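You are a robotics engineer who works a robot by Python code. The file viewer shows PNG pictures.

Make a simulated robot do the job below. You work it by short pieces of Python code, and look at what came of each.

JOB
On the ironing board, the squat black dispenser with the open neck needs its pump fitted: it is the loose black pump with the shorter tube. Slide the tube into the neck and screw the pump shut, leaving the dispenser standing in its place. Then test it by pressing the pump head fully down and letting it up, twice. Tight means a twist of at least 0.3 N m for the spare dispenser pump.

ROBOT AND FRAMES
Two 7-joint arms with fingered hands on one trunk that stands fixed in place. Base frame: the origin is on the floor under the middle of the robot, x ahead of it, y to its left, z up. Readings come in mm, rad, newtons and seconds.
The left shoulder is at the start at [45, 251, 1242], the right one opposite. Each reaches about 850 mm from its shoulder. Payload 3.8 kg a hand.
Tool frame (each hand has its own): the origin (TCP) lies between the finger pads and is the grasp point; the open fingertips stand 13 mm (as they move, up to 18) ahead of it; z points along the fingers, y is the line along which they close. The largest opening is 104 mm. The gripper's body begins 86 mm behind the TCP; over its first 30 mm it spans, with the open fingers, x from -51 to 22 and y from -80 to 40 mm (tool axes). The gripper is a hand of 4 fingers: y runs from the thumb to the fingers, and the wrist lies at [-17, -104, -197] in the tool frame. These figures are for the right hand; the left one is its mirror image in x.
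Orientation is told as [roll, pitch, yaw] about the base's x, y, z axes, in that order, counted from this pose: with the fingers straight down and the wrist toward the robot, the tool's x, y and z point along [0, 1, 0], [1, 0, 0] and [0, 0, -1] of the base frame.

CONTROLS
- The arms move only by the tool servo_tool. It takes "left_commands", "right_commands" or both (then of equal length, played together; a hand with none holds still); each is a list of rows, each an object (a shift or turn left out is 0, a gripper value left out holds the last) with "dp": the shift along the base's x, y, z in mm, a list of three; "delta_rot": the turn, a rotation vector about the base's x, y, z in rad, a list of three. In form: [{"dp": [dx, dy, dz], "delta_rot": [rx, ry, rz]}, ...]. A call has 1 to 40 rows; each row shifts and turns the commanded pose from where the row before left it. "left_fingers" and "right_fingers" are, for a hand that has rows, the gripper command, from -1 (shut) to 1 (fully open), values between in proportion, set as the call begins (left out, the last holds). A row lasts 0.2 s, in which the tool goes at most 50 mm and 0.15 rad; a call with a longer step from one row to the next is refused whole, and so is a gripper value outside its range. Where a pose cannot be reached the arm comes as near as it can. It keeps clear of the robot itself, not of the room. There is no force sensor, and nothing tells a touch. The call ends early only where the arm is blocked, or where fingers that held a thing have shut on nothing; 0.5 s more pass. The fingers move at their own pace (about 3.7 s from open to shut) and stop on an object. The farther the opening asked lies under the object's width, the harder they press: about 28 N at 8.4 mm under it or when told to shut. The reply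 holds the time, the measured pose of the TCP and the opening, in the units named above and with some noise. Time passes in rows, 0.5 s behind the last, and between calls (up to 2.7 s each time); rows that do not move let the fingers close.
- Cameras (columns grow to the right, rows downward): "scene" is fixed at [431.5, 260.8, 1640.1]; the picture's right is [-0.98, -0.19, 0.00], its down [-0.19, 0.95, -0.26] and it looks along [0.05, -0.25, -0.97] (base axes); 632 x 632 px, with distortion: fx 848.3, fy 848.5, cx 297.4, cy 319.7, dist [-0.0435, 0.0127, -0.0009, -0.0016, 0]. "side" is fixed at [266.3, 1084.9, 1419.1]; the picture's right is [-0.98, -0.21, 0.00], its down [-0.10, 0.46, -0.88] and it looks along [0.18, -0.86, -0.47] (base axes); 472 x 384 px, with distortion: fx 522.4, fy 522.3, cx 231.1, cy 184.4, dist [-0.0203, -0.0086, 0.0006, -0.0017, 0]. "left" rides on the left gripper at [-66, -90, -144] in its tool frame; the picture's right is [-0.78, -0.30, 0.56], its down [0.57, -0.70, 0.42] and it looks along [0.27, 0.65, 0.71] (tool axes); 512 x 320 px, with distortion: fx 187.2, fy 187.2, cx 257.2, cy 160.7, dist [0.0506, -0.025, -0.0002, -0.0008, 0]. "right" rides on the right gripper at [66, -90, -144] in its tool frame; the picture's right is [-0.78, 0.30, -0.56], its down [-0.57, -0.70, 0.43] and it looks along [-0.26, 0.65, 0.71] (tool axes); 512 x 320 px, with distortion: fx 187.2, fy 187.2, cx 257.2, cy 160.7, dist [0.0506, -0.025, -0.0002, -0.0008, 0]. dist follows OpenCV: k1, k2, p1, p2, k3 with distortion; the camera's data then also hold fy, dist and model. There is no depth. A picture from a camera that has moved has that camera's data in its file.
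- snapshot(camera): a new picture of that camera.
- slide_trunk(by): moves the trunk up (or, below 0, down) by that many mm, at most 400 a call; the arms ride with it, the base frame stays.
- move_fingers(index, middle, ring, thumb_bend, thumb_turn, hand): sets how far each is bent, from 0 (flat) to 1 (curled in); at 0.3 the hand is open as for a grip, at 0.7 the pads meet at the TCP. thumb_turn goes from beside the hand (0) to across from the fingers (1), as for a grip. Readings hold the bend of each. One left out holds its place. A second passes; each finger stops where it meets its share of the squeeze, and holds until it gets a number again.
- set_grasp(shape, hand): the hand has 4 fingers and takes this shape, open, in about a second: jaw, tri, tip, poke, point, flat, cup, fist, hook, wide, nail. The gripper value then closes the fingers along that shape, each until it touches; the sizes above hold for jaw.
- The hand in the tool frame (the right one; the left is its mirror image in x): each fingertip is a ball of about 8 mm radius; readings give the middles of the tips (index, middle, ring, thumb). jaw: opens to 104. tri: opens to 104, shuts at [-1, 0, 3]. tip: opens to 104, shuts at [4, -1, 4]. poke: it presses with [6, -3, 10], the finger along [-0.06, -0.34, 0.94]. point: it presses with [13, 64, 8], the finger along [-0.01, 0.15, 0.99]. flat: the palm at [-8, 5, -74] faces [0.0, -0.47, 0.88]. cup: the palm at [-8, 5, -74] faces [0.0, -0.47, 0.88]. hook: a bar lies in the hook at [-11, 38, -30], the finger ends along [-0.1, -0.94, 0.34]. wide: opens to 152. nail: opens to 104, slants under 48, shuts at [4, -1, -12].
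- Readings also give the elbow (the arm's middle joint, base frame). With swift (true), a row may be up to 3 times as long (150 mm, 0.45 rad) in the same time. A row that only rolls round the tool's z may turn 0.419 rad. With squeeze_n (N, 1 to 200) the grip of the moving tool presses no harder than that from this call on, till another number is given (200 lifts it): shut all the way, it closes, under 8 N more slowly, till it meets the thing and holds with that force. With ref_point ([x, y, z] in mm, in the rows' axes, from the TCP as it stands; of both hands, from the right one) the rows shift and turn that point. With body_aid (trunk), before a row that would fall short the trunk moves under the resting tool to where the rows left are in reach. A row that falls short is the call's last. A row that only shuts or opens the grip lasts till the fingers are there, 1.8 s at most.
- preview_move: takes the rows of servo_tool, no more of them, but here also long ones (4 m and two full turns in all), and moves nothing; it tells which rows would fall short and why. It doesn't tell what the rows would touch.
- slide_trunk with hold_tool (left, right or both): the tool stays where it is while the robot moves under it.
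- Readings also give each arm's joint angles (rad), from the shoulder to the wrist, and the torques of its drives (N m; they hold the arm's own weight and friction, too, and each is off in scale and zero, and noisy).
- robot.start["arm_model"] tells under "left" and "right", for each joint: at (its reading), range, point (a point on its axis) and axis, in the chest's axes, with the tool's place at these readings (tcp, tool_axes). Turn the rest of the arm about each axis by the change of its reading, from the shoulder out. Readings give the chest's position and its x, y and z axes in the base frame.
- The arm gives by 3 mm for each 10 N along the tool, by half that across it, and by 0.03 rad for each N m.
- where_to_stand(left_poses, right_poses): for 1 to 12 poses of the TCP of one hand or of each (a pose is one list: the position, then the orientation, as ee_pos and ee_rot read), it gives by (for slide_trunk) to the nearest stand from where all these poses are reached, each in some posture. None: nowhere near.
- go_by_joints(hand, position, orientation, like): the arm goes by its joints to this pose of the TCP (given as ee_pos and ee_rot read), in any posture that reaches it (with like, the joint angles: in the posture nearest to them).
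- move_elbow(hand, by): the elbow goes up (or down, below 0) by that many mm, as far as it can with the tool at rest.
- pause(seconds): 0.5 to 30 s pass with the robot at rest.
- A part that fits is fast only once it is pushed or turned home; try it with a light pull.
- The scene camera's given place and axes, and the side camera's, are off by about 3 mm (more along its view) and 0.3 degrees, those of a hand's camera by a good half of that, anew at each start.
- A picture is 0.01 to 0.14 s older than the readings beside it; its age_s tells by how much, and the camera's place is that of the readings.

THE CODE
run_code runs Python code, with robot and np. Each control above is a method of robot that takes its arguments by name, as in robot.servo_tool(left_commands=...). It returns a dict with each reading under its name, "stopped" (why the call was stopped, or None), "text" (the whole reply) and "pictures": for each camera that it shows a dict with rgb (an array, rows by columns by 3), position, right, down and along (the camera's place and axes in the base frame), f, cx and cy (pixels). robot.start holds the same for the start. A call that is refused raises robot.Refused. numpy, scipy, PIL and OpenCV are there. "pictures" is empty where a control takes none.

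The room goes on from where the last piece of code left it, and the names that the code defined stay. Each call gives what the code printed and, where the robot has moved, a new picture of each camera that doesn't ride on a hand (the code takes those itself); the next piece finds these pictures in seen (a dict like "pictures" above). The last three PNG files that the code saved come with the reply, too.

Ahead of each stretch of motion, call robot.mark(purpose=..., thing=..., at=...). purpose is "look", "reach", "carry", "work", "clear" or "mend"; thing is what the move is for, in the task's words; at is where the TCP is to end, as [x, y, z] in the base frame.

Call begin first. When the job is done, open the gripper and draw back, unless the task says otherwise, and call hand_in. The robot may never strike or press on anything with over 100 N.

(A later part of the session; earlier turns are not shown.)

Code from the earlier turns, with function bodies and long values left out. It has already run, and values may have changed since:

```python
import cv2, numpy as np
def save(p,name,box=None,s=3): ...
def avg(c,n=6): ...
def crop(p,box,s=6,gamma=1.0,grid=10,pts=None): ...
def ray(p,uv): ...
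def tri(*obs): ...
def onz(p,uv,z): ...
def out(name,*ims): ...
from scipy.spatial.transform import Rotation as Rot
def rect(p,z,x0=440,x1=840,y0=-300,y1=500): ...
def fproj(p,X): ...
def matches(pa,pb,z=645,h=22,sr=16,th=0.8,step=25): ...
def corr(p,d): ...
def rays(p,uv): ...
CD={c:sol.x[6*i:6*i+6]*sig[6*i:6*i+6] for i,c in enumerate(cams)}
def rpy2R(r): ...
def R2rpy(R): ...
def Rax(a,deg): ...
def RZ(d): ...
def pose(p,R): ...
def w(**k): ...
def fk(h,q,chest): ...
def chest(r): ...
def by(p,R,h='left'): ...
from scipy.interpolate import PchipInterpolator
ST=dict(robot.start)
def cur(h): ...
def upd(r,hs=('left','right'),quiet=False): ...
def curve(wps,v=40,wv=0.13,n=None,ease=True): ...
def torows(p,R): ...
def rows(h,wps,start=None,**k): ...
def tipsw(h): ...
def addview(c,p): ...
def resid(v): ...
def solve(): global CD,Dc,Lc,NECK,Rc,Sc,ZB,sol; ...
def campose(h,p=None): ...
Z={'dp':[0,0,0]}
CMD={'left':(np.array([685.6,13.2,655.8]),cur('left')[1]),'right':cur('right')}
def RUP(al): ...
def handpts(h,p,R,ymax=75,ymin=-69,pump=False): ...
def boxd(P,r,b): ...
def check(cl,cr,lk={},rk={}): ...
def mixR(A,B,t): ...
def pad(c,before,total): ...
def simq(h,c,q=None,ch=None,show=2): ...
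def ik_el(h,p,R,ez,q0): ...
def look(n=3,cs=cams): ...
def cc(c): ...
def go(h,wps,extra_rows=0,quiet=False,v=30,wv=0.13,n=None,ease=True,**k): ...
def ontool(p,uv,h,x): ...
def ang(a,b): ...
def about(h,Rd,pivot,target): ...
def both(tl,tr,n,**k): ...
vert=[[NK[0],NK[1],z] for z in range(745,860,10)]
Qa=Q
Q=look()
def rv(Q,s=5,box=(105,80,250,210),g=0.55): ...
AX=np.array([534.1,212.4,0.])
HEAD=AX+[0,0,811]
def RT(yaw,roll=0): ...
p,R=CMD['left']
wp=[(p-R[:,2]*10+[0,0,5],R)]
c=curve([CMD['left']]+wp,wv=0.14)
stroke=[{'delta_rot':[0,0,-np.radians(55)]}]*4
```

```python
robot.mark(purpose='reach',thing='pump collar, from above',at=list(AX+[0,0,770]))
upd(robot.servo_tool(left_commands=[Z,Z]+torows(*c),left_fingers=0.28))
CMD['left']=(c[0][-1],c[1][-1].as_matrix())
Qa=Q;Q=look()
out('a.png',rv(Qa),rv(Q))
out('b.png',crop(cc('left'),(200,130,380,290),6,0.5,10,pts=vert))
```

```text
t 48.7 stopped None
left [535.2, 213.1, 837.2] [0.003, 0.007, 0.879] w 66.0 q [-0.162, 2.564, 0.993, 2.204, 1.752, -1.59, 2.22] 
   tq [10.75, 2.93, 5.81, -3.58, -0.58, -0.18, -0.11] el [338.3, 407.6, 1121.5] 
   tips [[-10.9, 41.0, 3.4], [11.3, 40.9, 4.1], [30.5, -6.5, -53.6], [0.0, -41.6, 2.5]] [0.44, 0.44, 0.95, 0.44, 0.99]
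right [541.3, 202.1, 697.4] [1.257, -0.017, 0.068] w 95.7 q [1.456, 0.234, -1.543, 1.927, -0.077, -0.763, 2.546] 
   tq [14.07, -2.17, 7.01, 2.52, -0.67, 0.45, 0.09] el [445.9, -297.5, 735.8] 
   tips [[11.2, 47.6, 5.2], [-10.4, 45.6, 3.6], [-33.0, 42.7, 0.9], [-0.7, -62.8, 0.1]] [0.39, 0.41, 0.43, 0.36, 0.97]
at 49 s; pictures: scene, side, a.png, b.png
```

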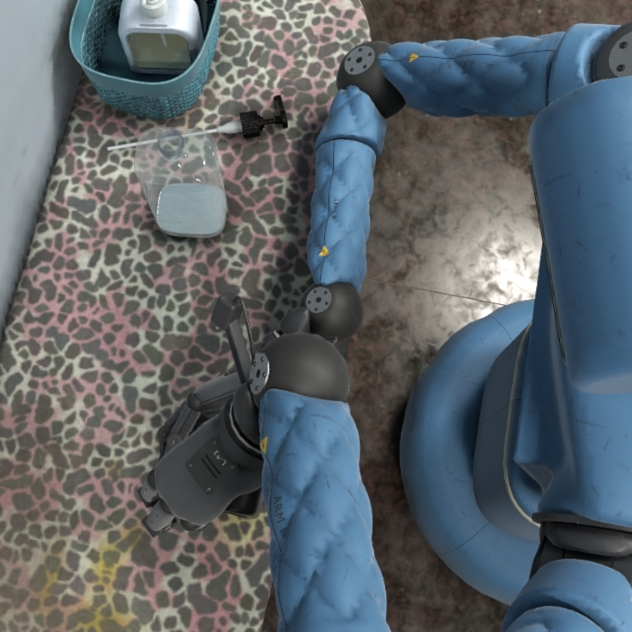

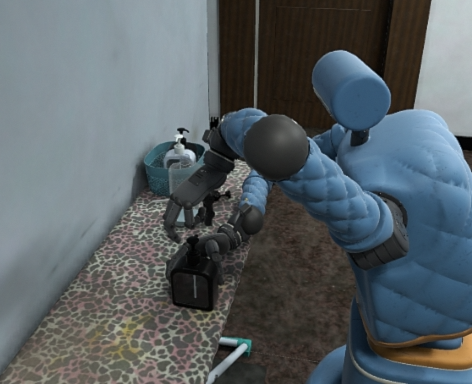

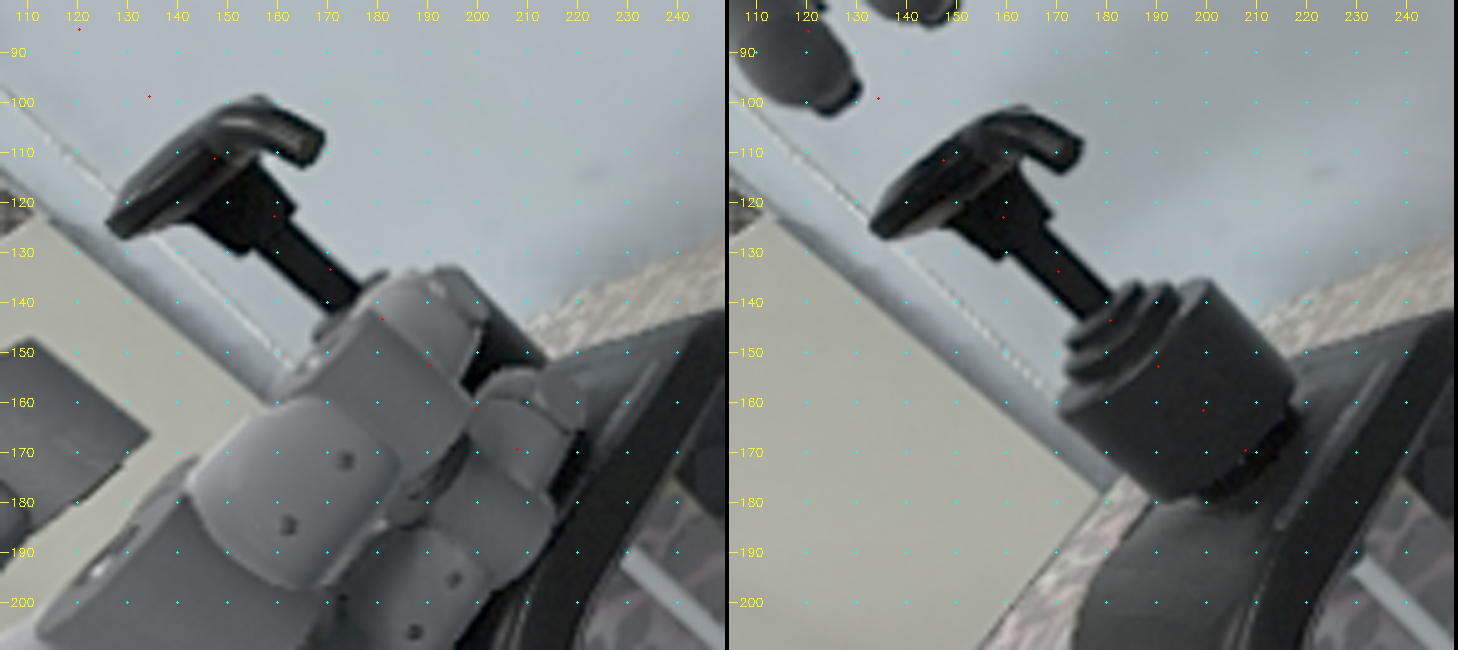

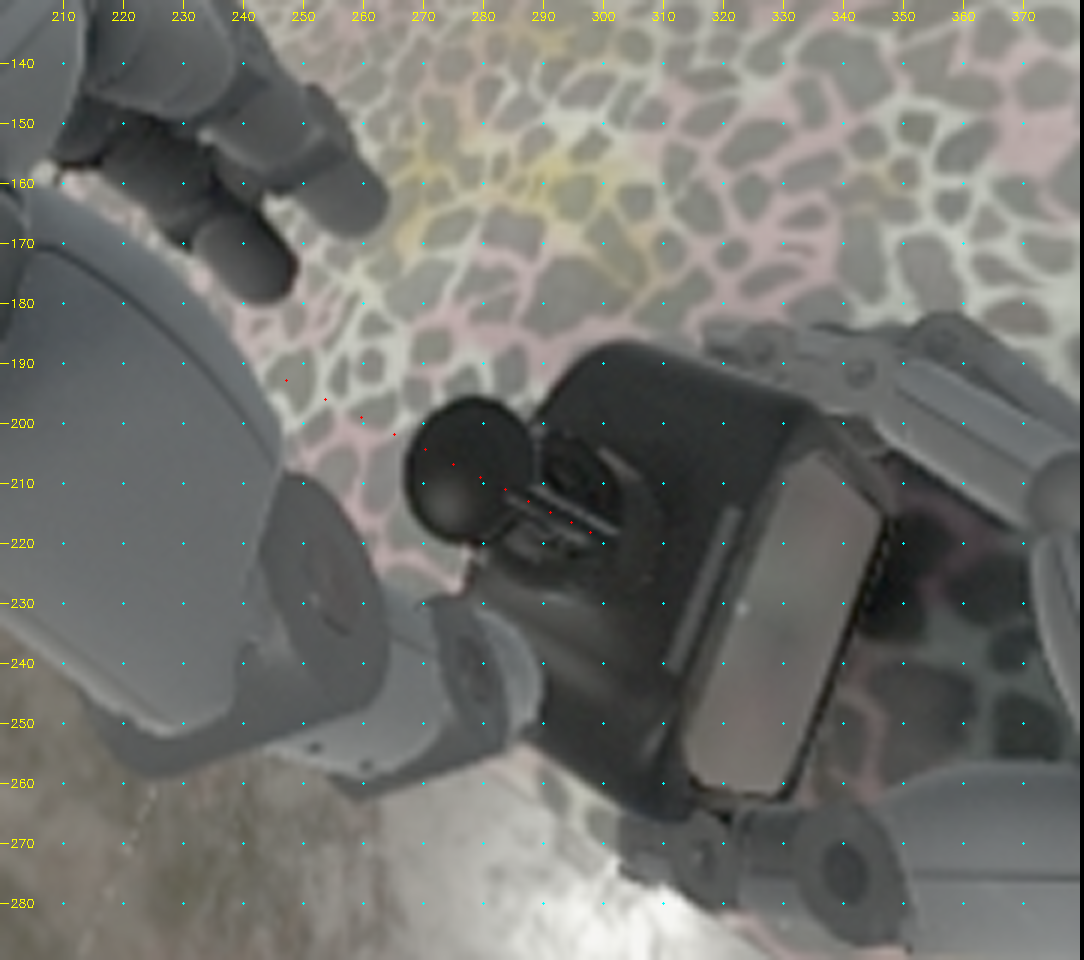

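```python
def onaxis(p,uv,A=None):
    A=AX if A is None else A
    o,d=ray(p,uv);n=(A-o)*[1,1,0];n/=np.linalg.norm(n);X=o+d*((A-o)@n)/(d@n)
    return np.array([(X-A)@np.array([n[1],-n[0],0]),X[2]]).round(1)
for n_,uv in dict(tr=(199.5,135.5),br=(218,157.5),bl=(192,180),tl=(170.5,161.5),rim=(133.5,125.5),hb1=(169,122.7),hb2=(158.5,131.7),top=(145,109.5),st1=(185,136),st2=(172,149),nb1=(218,165),nb2=(200,180)).items(): print(n_,onaxis(cc('right'),uv))
print(onaxis(cc('left'),(277.7,207.7)),onz(cc('left'),(277.7,207.7),805.5))
print(tri((cc('left'),(277.7,207.7)),(cc('right'),(148,113.5))))
print(cc('right')['position'],cc('left')['position'])
Qrest=Q
out('a.png',crop(cc('side'),(165,215,225,290),12,0.5,10,pts=vert))
```

```text
tr [ 14.6 770.3]
br [ 13.1 746.5]
bl [-14.6 747.9]
tl [-14.8 770.2]
rim [-12.9 803.6]
hb1 [  4.9 791.3]
hb2 [ -4.8 791.1]
top [ -0.1 806.8]
st1 [  6.3 777.2]
st2 [ -7.3 776.2]
nb1 [  8.7 741.7]
nb2 [-10.4 743.2]
[  0.4 799.7] [534.299 208.823 805.5  ]
(array([533.5, 210.6, 803.6]), [1.0, 1.0])
[457.482  78.525 800.219] [528.675 102.121 979.371]
at 49 s; pictures: a.png
```

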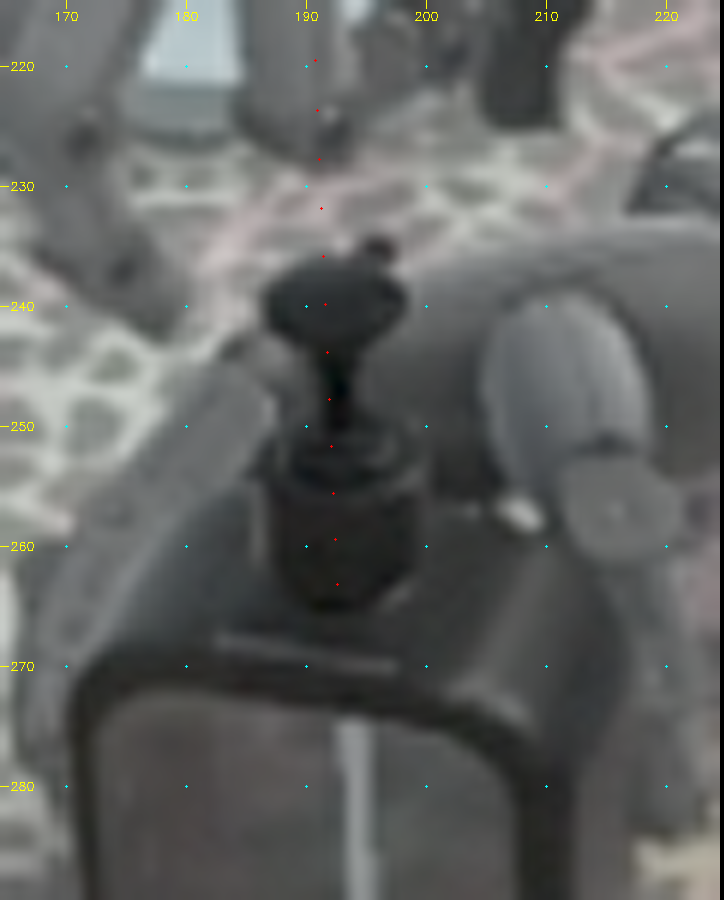

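```python
AX=np.array([533.8,211.6,0.])
robot.mark(purpose='reach',thing='pump collar, from above',at=list(AX+[0,0,765]))
upd(robot.set_grasp(shape='jaw',hand='left'),quiet=True)
go('left',[(AX+[0,0,766],RT(50))],n=7,left_fingers=-0.05)
e=AX+[0,0,765]-cur('left')[0];print('err',e)
go('left',[(CMD['left'][0]+e*0.8,RT(50))],n=1,extra_rows=5,left_fingers=-1,squeeze_n=12)
Qa=Q;Q=look()
out('a.png',rv(Qa),rv(Q))
out('b.png',crop(cc('left'),(180,120,360,280),6,0.5,10,pts=vert))
```

```text
t 51.5 stopped None
left [534.1, 210.0, 767.2] [0.003, 0.006, 0.876] w 49.4 q [-0.464, 2.513, 1.096, 2.293, 1.531, -1.674, 2.393] 
   tq [10.96, 2.41, 6.1, -2.42, -0.59, -0.31, -0.05] el [392.0, 419.6, 1062.3] 
   tips [[-9.6, 32.1, 4.7], [10.8, 32.8, 3.8], [32.3, 33.1, -0.3], [0.0, -34.4, 2.9]] [0.51, 0.51, 0.51, 0.52, 1.0]
err [-0.3  1.6 -2.2]
t 53.2 stopped None
left [534.2, 211.4, 762.7] [0.003, 0.006, 0.876] w 21.6 q [-0.469, 2.513, 1.089, 2.297, 1.522, -1.669, 2.396] 
   tq [11.59, 2.5, 6.98, -1.75, -0.42, -0.33, -0.07] el [391.5, 417.5, 1060.9] 
   tips [[-8.3, 17.1, 5.1], [10.8, 15.1, 3.8], [29.6, 10.2, 1.7], [-0.1, -24.6, 2.5]] [0.63, 0.64, 0.69, 0.6, 1.0]
at 53 s; pictures: scene, side, a.png, b.png
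```

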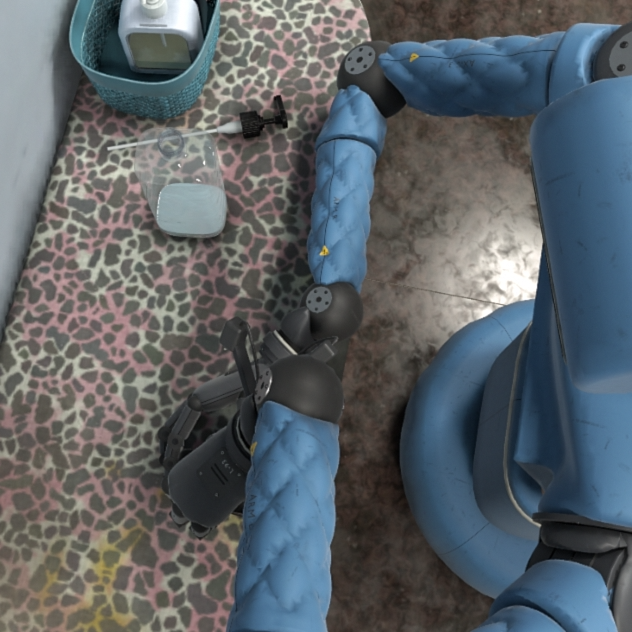

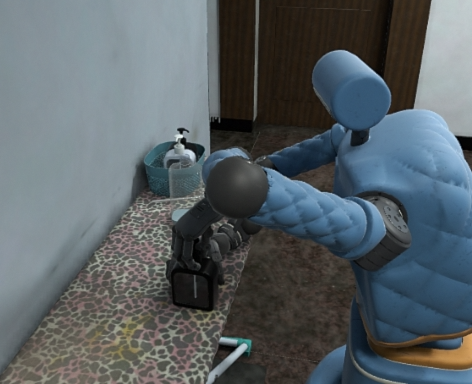

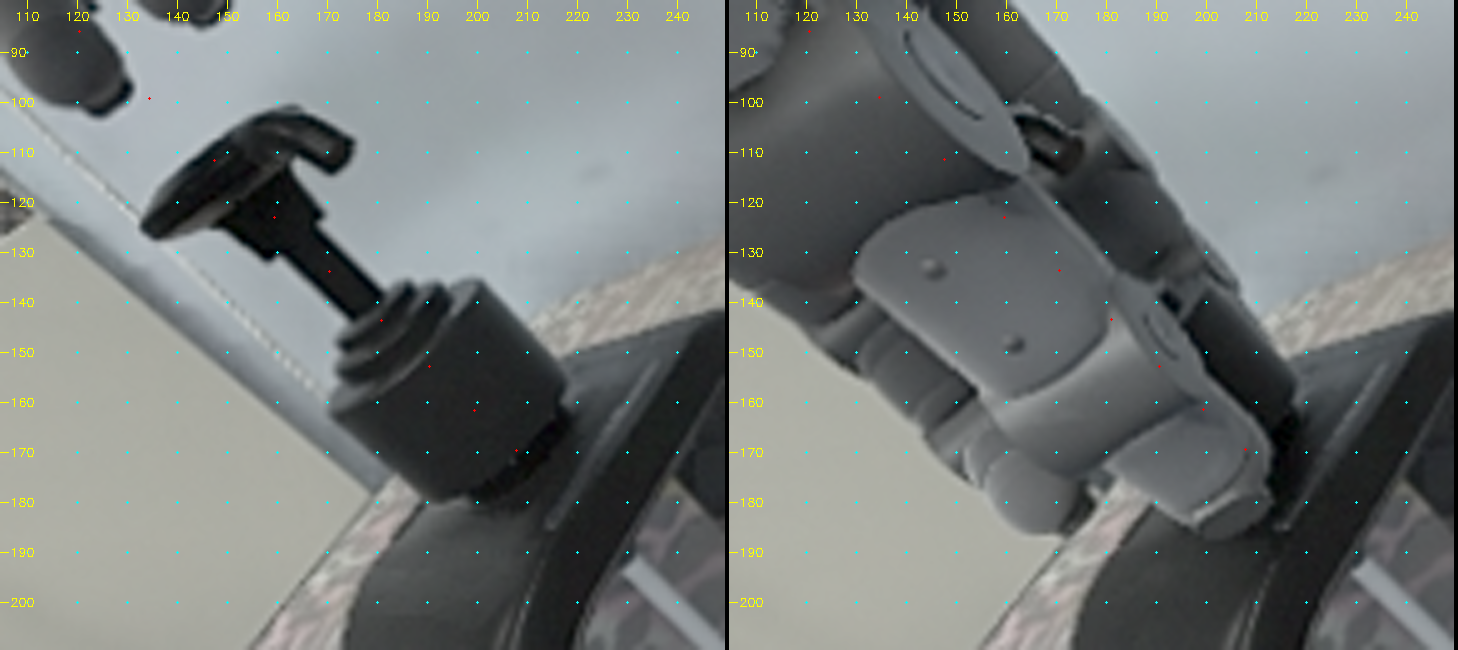

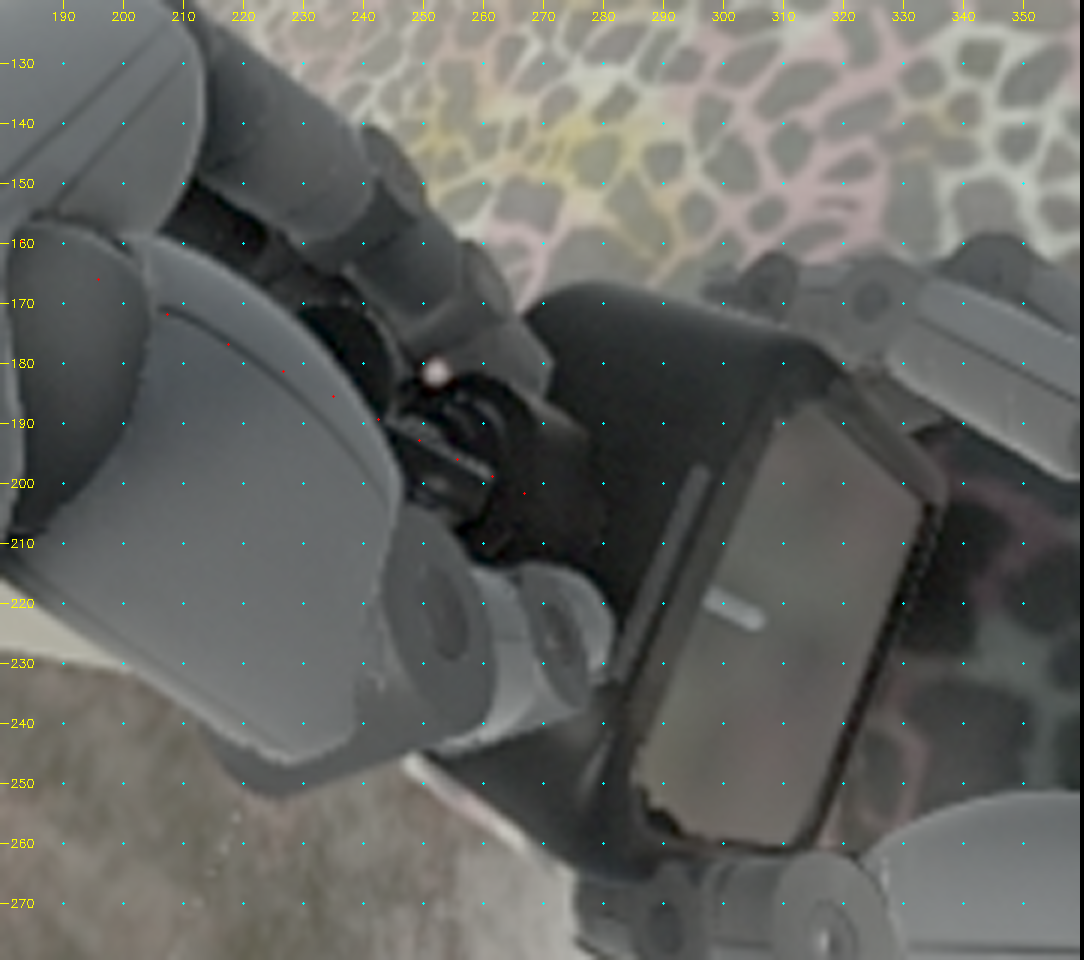

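```python
def gripc():
    T=np.array(ST['left_fingertips'])[[0,1,3],:2]
    c=np.linalg.solve(2*(T[1:]-T[0]),(T[1:]**2).sum(1)-(T[0]**2).sum());r=np.linalg.norm(T[0]-c)
    p,R=cur('left');return c,r,p+R@np.r_[c,0]
def twist(deg,dz,step=0.22,piv=(-0.5,-2.5),pre=0,post=0,**k):
    p,R=CMD['left'];pv=p+R@np.array([piv[0],piv[1],0])
    n=max(1,int(np.ceil(abs(np.radians(deg))/step)));wt=np.ones(n)
    if n>3: wt=np.r_[0.5,np.ones(n-1),0.5]
    t=np.r_[0,np.cumsum(wt)]/wt.sum()
    P_=np.array([pv+RZ(deg*s)@(p-pv)+[0,0,dz*s] for s in t]);R_=Rot.from_matrix([RZ(deg*s)@R for s in t])
    r=upd(robot.servo_tool(left_commands=[Z]*pre+torows(P_,R_)+[Z]*post,**k))
    CMD['left']=(P_[-1],R_[-1].as_matrix())
    if r['stopped']: print(r['text']);CMD['left']=cur('left')
    print('grip',gripc());LOG.append({k:v for k,v in r.items() if k!='pictures'})
    return r
LOG=[]
print(gripc())
robot.mark(purpose='work',thing='screw the pump shut',at=list(AX+[0,0,761]))
twist(-110,-1.2)
Qa=Q;Q=look()
def lv(Q): return crop(Q['left'],(200,140,340,280),5,0.5,10)
out('a.png',rv(Qrest),rv(Q))
out('b.png',lv(Qa),lv(Q))
```

```text
(array([-0.758, -3.073]), np.float64(21.536955728973673), array([532.815, 208.554, 762.716]))
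t 55.6 stopped None
left [535.0, 209.4, 762.6] [0.005, -0.007, -1.041] w 18.3 q [-0.538, 1.969, 1.098, 2.211, 1.857, -0.869, -0.084] 
   tq [9.89, 4.52, 8.53, -0.87, 0.38, 0.54, -0.07] el [302.9, 538.8, 970.6] 
   tips [[-7.2, 15.8, 3.6], [10.8, 15.2, 4.8], [30.8, 7.9, 0.8], [-0.5, -23.1, 3.5]] [0.63, 0.64, 0.7, 0.6, 1.0]
right [541.5, 202.7, 697.5] [1.257, -0.019, 0.067] w 95.7 q [1.456, 0.234, -1.543, 1.927, -0.077, -0.764, 2.545] 
   tq [13.78, -1.27, 6.23, 1.22, -0.61, -0.13, 0.11] el [446.3, -296.2, 732.4] 
   tips [[10.7, 45.3, 4.2], [-10.4, 45.6, 3.6], [-33.3, 42.1, 1.3], [-0.1, -63.5, 0.3]] [0.4, 0.42, 0.43, 0.36, 0.97]
grip (array([ 1.191, -2.782]), np.float64(20.388389778538716), array([534.622, 212.402, 762.586]))
at 56 s; pictures: scene, side, a.png, b.png
```

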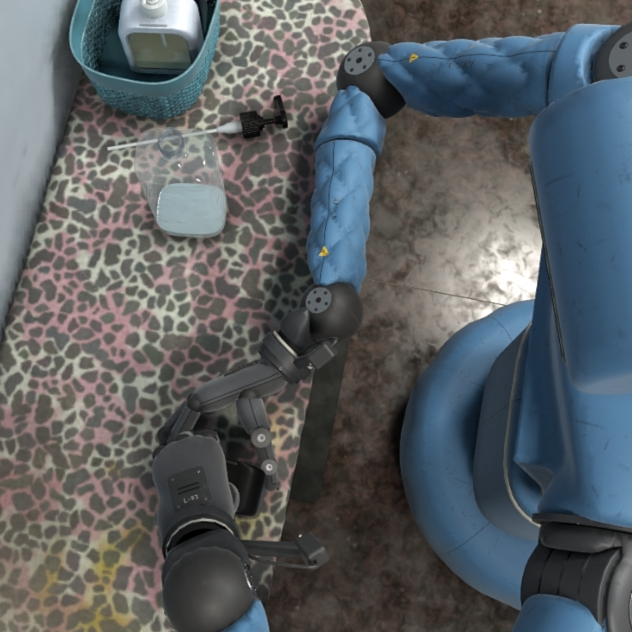

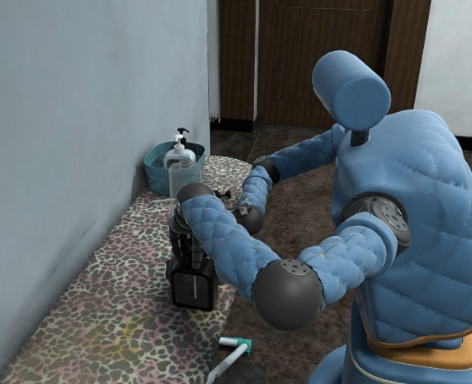

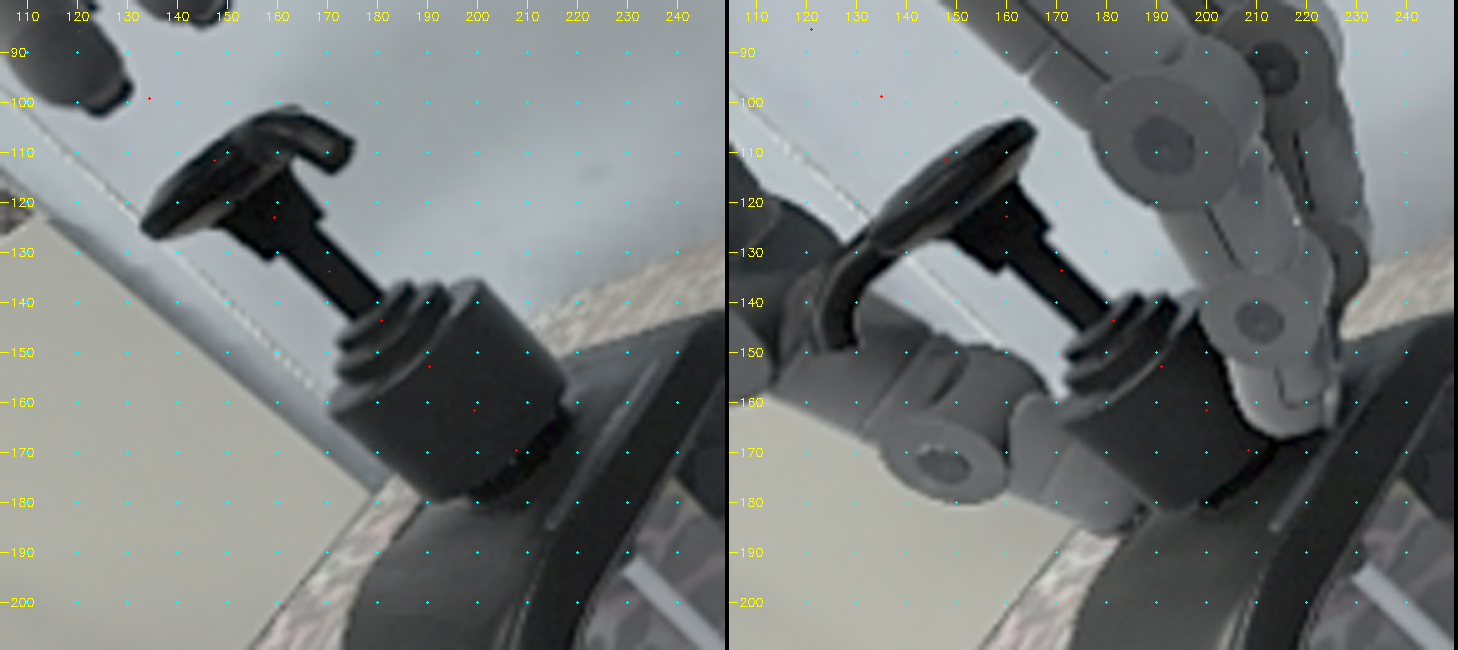

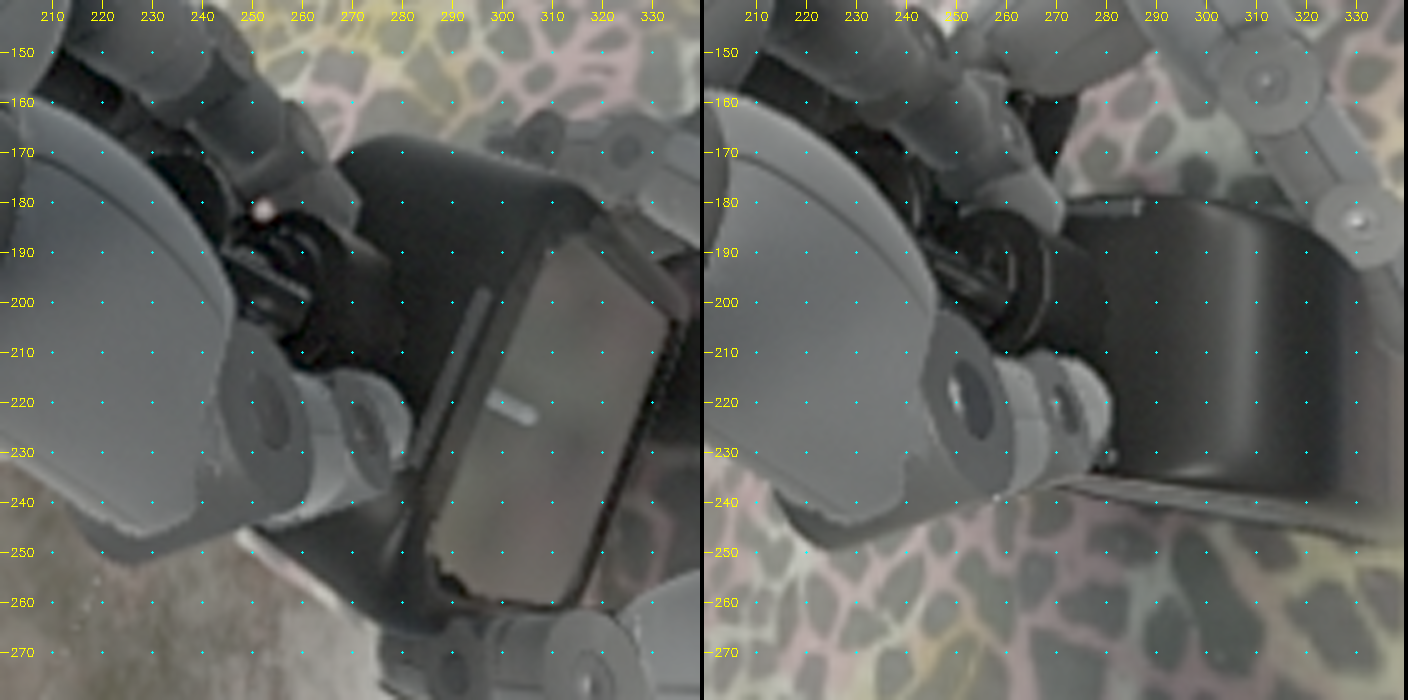

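```python
print(robot.preview_move(left_commands=[{'delta_rot':[0,0,-np.radians(10)]}]*16)['text'])
twist(-110,-1.0)
Qa=Q;Q=look()
out('a.png',rv(Qa),rv(Q))
out('b.png',lv(Qa),lv(Q))
```

```text
left hand would fall short: row 15, 16 (row 15: joint 2, 6 at its end (1 is at the shoulder); short by 2.0 mm and 0.192 rad; another posture of the arm reaches the last pose; with body_aid the robot looks for a place from which the rows are in reach)
left fingertips at the last pose, as now bent (base frame): [[527.0, 225.0, 758.0], [516.0, 210.0, 757.0], [509.0, 191.0, 761.0], [552.0, 194.0, 759.0]]
t 58.0 stopped None
left [530.8, 209.2, 760.4] [0.009, 0.005, -2.967] w 18.4 q [-0.852, 2.461, 1.34, 1.639, 2.381, -1.798, -1.993] 
   tq [15.1, 1.67, 8.16, -0.96, 0.85, -0.36, -0.05] el [428.8, 430.4, 969.9] 
   tips [[-7.2, 15.8, 3.6], [10.9, 14.0, 3.8], [30.8, 7.9, 0.8], [1.8, -23.4, 3.2]] [0.63, 0.65, 0.7, 0.6, 1.0]
right [541.8, 202.1, 697.5] [1.257, -0.019, 0.065] w 95.7 q [1.452, 0.234, -1.543, 1.923, -0.08, -0.761, 2.546] 
   tq [14.1, -1.79, 6.41, 1.83, -0.53, 0.28, 0.12] el [444.9, -297.3, 733.8] 
   tips [[10.7, 45.3, 4.2], [-10.4, 45.6, 3.6], [-33.3, 42.1, 1.3], [-0.1, -63.5, 0.3]] [0.4, 0.42, 0.43, 0.36, 0.97]
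grip (array([ 0.053, -3.168]), np.float64(20.307378892171666), array([533.929, 209.698, 760.416]))
at 58 s; pictures: scene, side, a.png, b.png
```

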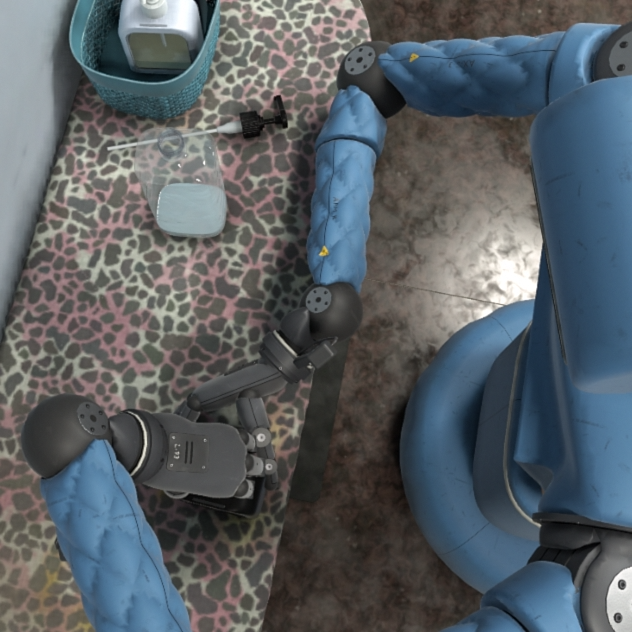

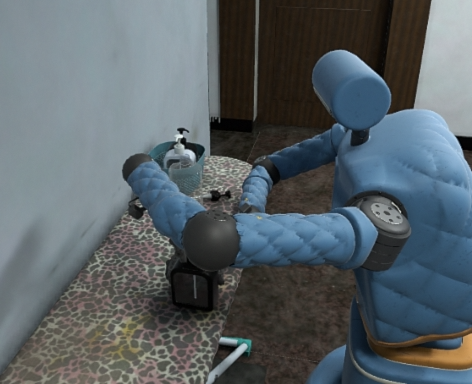

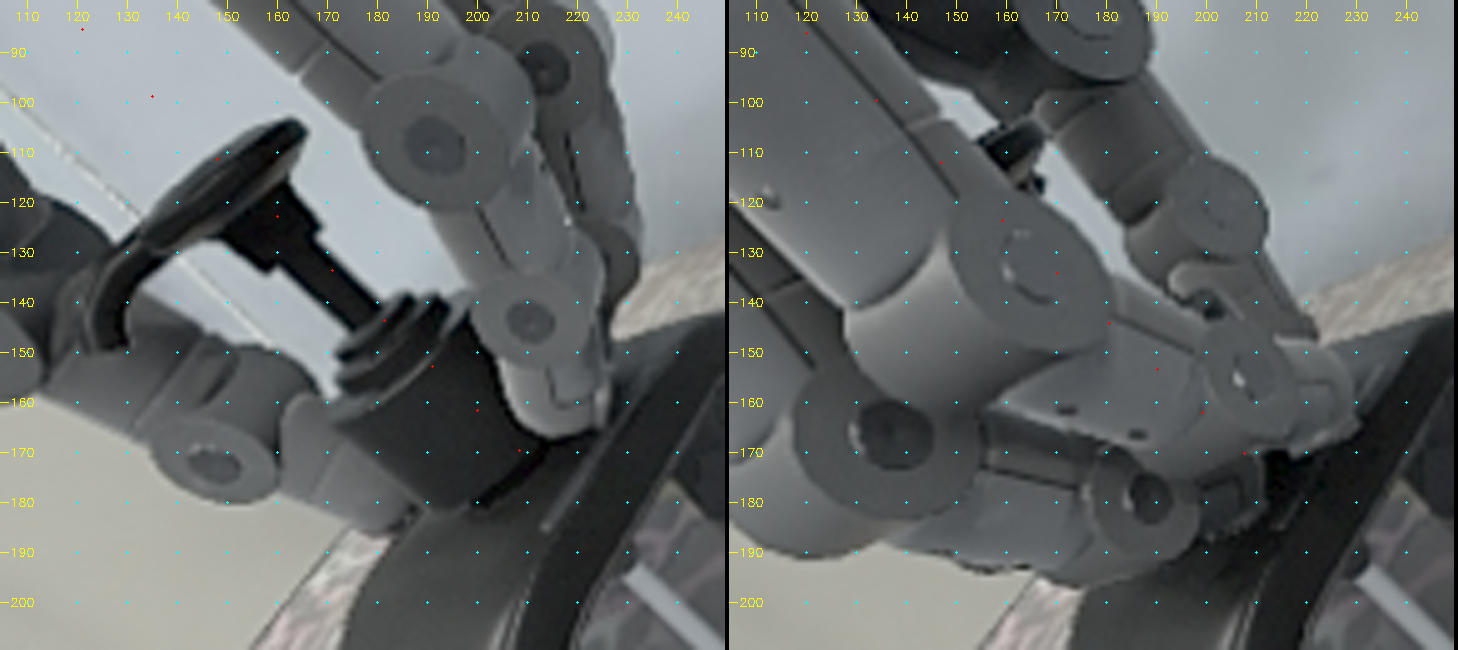

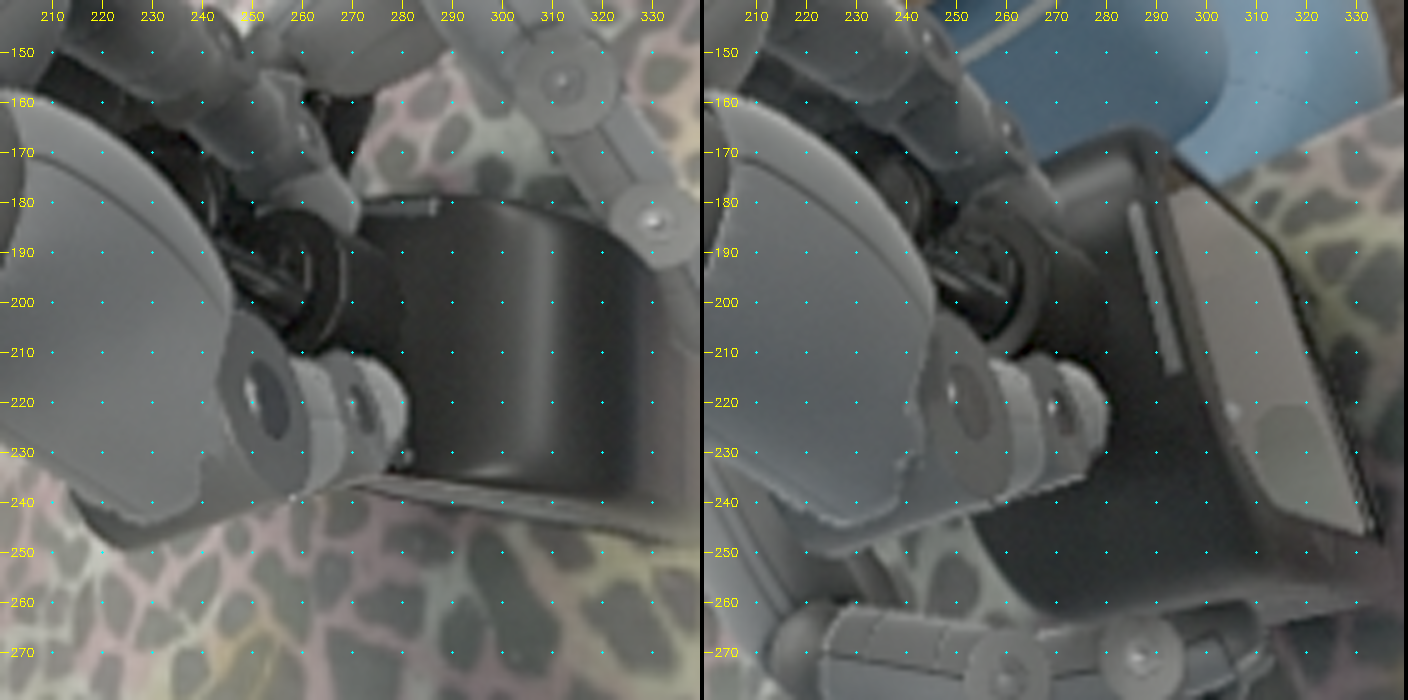

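```python
def ontool2(p,uv,lg,x):
    t,R=np.array(lg['left_ee_pos']),rpy2R(lg['left_ee_rot']);o,d=ray(corr(p,CD['right']),uv);o=(o-t)@R;d=d@R;return (o+d*(x-o[0])/d[0]).round(1)
print('index pip',ontool2(Qa['right'],(191.5,108.5),LOG[0],-19),'dip',ontool2(Qa['right'],(210.5,143.5),LOG[0],-16),'other pip',ontool2(Qa['right'],(213,93),LOG[0],2))
print('ring pip',ontool2(Q['right'],(165,133),LOG[1],40),'mid pip',ontool2(Q['right'],(138,166),LOG[1],20),'mid dip',ontool2(Q['right'],(188,179),LOG[1],19))
print('spout',onaxis(corr(Qa['right'],CD['right']),(123,149)),onaxis(corr(Qa['right'],CD['right']),(122,138)))
```

```text
index pip [-19.   29.8 -28.8] dip [-16.   21.9  -4.4] other pip [  2.   40.8 -26.5]
ring pip [ 40.   32.8 -31.8] mid pip [ 20.   42.6 -27.7] mid dip [19.  29.4 -2.8]
spout [-28.9 796.8] [-23.9 802.1]
at 58 s; pictures: none, as the robot has not moved
```

```python
AX=np.array([533.8,210.6,0.])
OFF=np.mean([CMD['left'][0]-cur('left')[0]],0);print(OFF)
def back(yaw0,yaw1,z,step=0.36):
    p,R=CMD['left'];d=yaw1-yaw0;n=int(np.ceil(np.radians(d)/step));wt=np.r_[0.5,np.ones(n-1),0.5];t=np.r_[0,np.cumsum(wt)]/wt.sum()
    pe=AX+[0,0,z]+RT(yaw1)@np.array([0,2.5,0])+OFF
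    pm=AX+[0,0,z+4]+OFF
    f=PchipInterpolator([0,0.15,0.7,1],[p,pm,pm,pe])
    R_=Rot.from_matrix([RZ(d*s)@R for s in t])
    r=upd(robot.servo_tool(left_commands=[Z]+torows(f(t),R_),left_fingers=0.42),['left'])
    CMD['left']=(pe,R_[-1].as_matrix())
    if r['stopped']: print(r['text']);CMD['left']=cur('left')
robot.mark(purpose='reach',thing='pump collar, next screwing stroke',at=list(AX+[0,0,762]))
back(-170,-15,761.5)
Qa=Q;Q=look()
out('a.png',rv(Qrest),rv(Q))
out('b.png',lv(Q),crop(cc('side'),(165,215,225,290),9,0.5,10),crop(cc('scene'),(160,430,270,540),6,0.5,10))
```

```text
[-0.839  0.517  1.64 ]
Traceback (most recent call last):
  File "code40", line 14, in <module>
    back(-170,-15,761.5)
    ~~~~^^^^^^^^^^^^^^^^
  File "code40", line 10, in back
    r=upd(robot.servo_tool(left_commands=[Z]+torows(f(t),R_),left_fingers=0.42),['left'])
          ~~~~~~~~~~~~~~~~^^^^^^^^^^^^^^^^^^^^^^^^^^^^^^^^^^^^^^^^^^^^^^^^^^^^^
Refused: row 2 steps farther than a row can; nothing moved
at 58 s; pictures: scene, side
```

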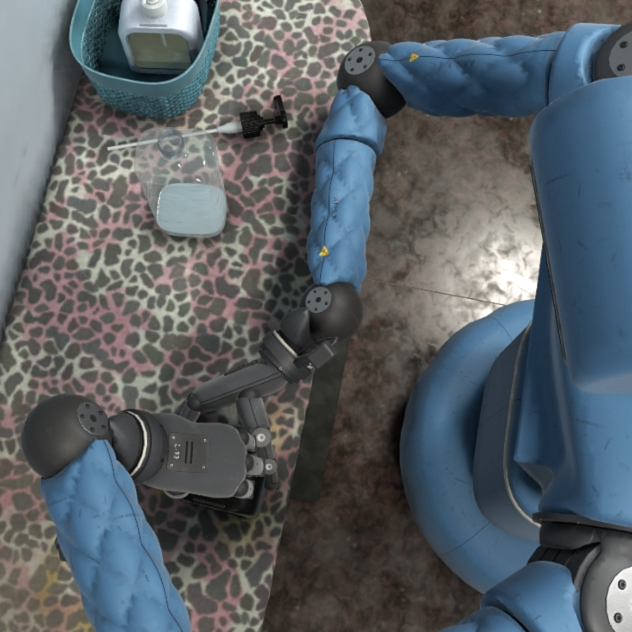

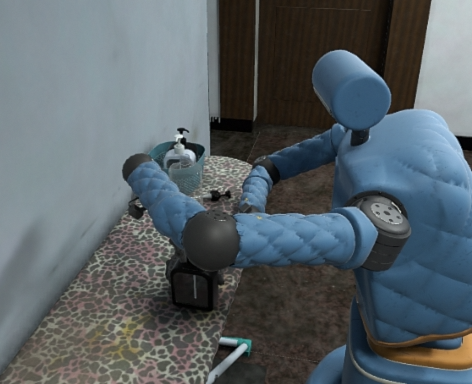

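```python
OFF=np.array([-0.7,0.8,1.3])
def back(yaw0,yaw1,z,step=0.36):
    p,R=CMD['left'];d=np.radians(yaw1-yaw0);n=int(np.ceil((d-0.24)/step))
    pe=AX+[0,0,z]+RT(yaw1)@np.array([0,2.5,0])+OFF
    pm=AX+[0,0,z+1.5]+OFF
    rw=[Z,{'dp':list(pm-p),'delta_rot':[0,0,0.1]}]+[{'delta_rot':[0,0,(d-0.24)/n]}]*n+[{'dp':list(pe-pm),'delta_rot':[0,0,0.14]}]
    r=upd(robot.servo_tool(left_commands=rw,left_fingers=0.42),['left'])
    CMD['left']=(pe,RZ(yaw1-yaw0)@R)
    if r['stopped']: print(r['text']);CMD['left']=cur('left')
back(-170,-15,761.5)
Qa=Q;Q=look()
out('a.png',rv(Qrest),rv(Q))
out('b.png',lv(Q),crop(cc('side'),(165,215,225,290),9,0.5,10),crop(cc('scene'),(160,430,270,540),6,0.5,10))
```

```text
t 61.8 stopped None
left [535.8, 211.0, 762.5] [0.003, 0.006, -0.256] w 74.3 q [-0.295, 2.115, 0.881, 2.424, 1.297, -1.014, 1.197] 
   tq [9.83, 4.76, 7.58, -2.12, -0.47, 0.35, -0.09] el [303.1, 514.3, 1021.2] 
   tips [[-10.7, 43.6, 3.8], [11.3, 43.6, 5.0], [33.3, 45.3, 1.9], [0.7, -44.6, 3.0]] [0.42, 0.42, 0.41, 0.41, 0.99]
at 62 s; pictures: scene, side, a.png, b.png
```

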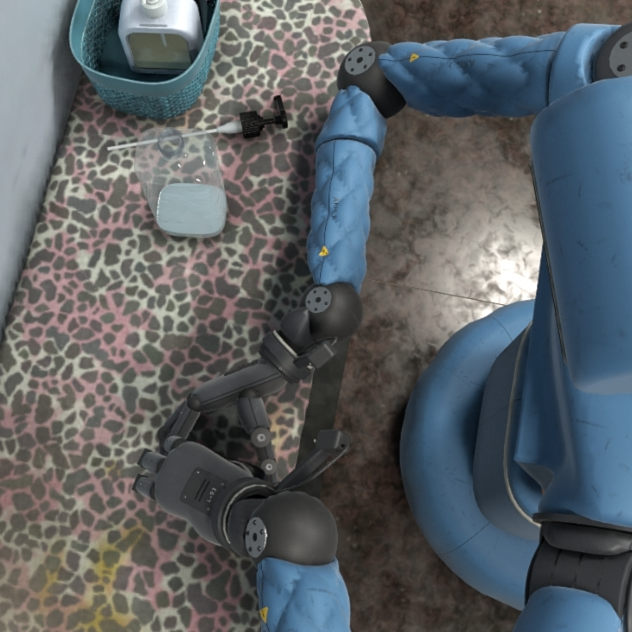

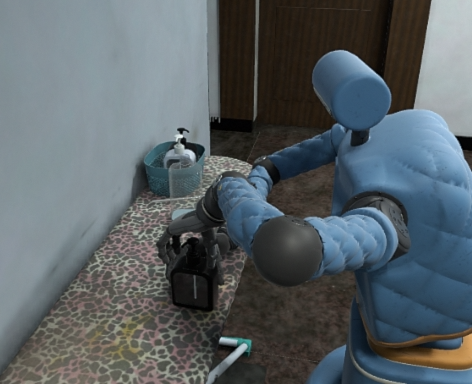

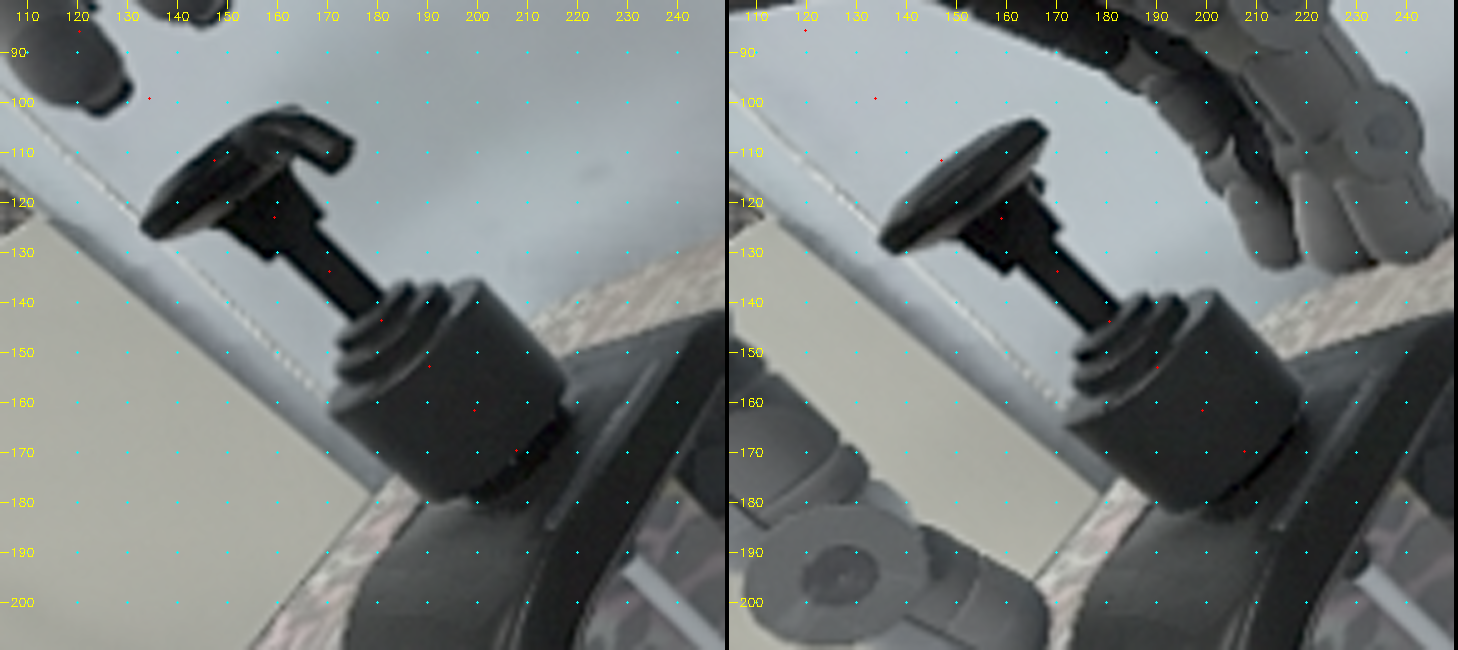

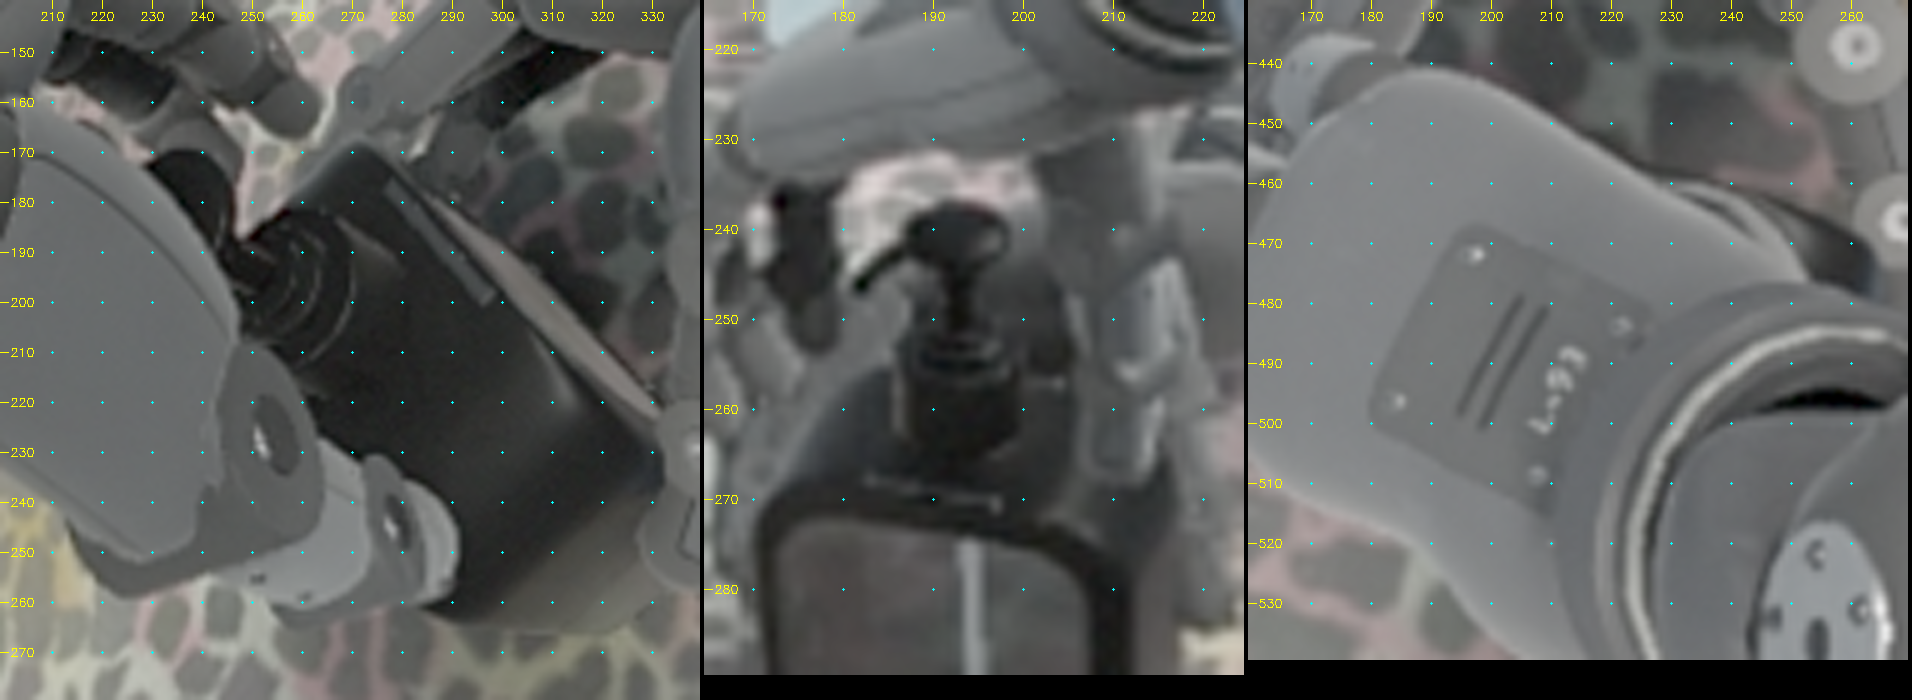

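```python
robot.mark(purpose='work',thing='screw the pump shut',at=list(AX+[0,0,761]))
Qb=Q
twist(-155,-1.4,pre=1,left_fingers=-1,squeeze_n=12)
Q=look()
out('a.png',rv(Qb),rv(Q))
out('b.png',lv(Q),crop(cc('side'),(165,215,225,290),9,0.5,10))
```

```text
t 67.4 stopped None
left [531.9, 209.9, 761.5] [0.005, -0.001, -2.966] w 19.2 q [-0.801, 2.475, 1.264, 1.63, 2.417, -1.773, -2.03] 
   tq [14.02, 1.55, 7.53, -1.18, 0.29, -0.55, -0.08] el [425.7, 428.9, 979.8] 
   tips [[-8.0, 16.4, 4.8], [10.9, 14.0, 4.4], [29.9, 8.8, 0.2], [0.3, -22.6, 3.2]] [0.62, 0.64, 0.69, 0.6, 1.0]
right [541.6, 202.6, 697.3] [1.256, -0.02, 0.069] w 95.7 q [1.452, 0.232, -1.543, 1.923, -0.082, -0.761, 2.545] 
   tq [14.14, -1.25, 7.02, 2.32, -0.54, 0.1, 0.12] el [448.8, -295.4, 734.2] 
   tips [[10.7, 45.3, 4.2], [-10.4, 45.6, 3.6], [-33.3, 42.1, 1.3], [-0.1, -63.5, 0.3]] [0.4, 0.42, 0.43, 0.36, 0.97]
grip (array([-0.791, -2.449]), np.float64(20.180507461681504), array([534.173, 211.107, 761.494]))
at 67 s; pictures: scene, side, a.png, b.png
```

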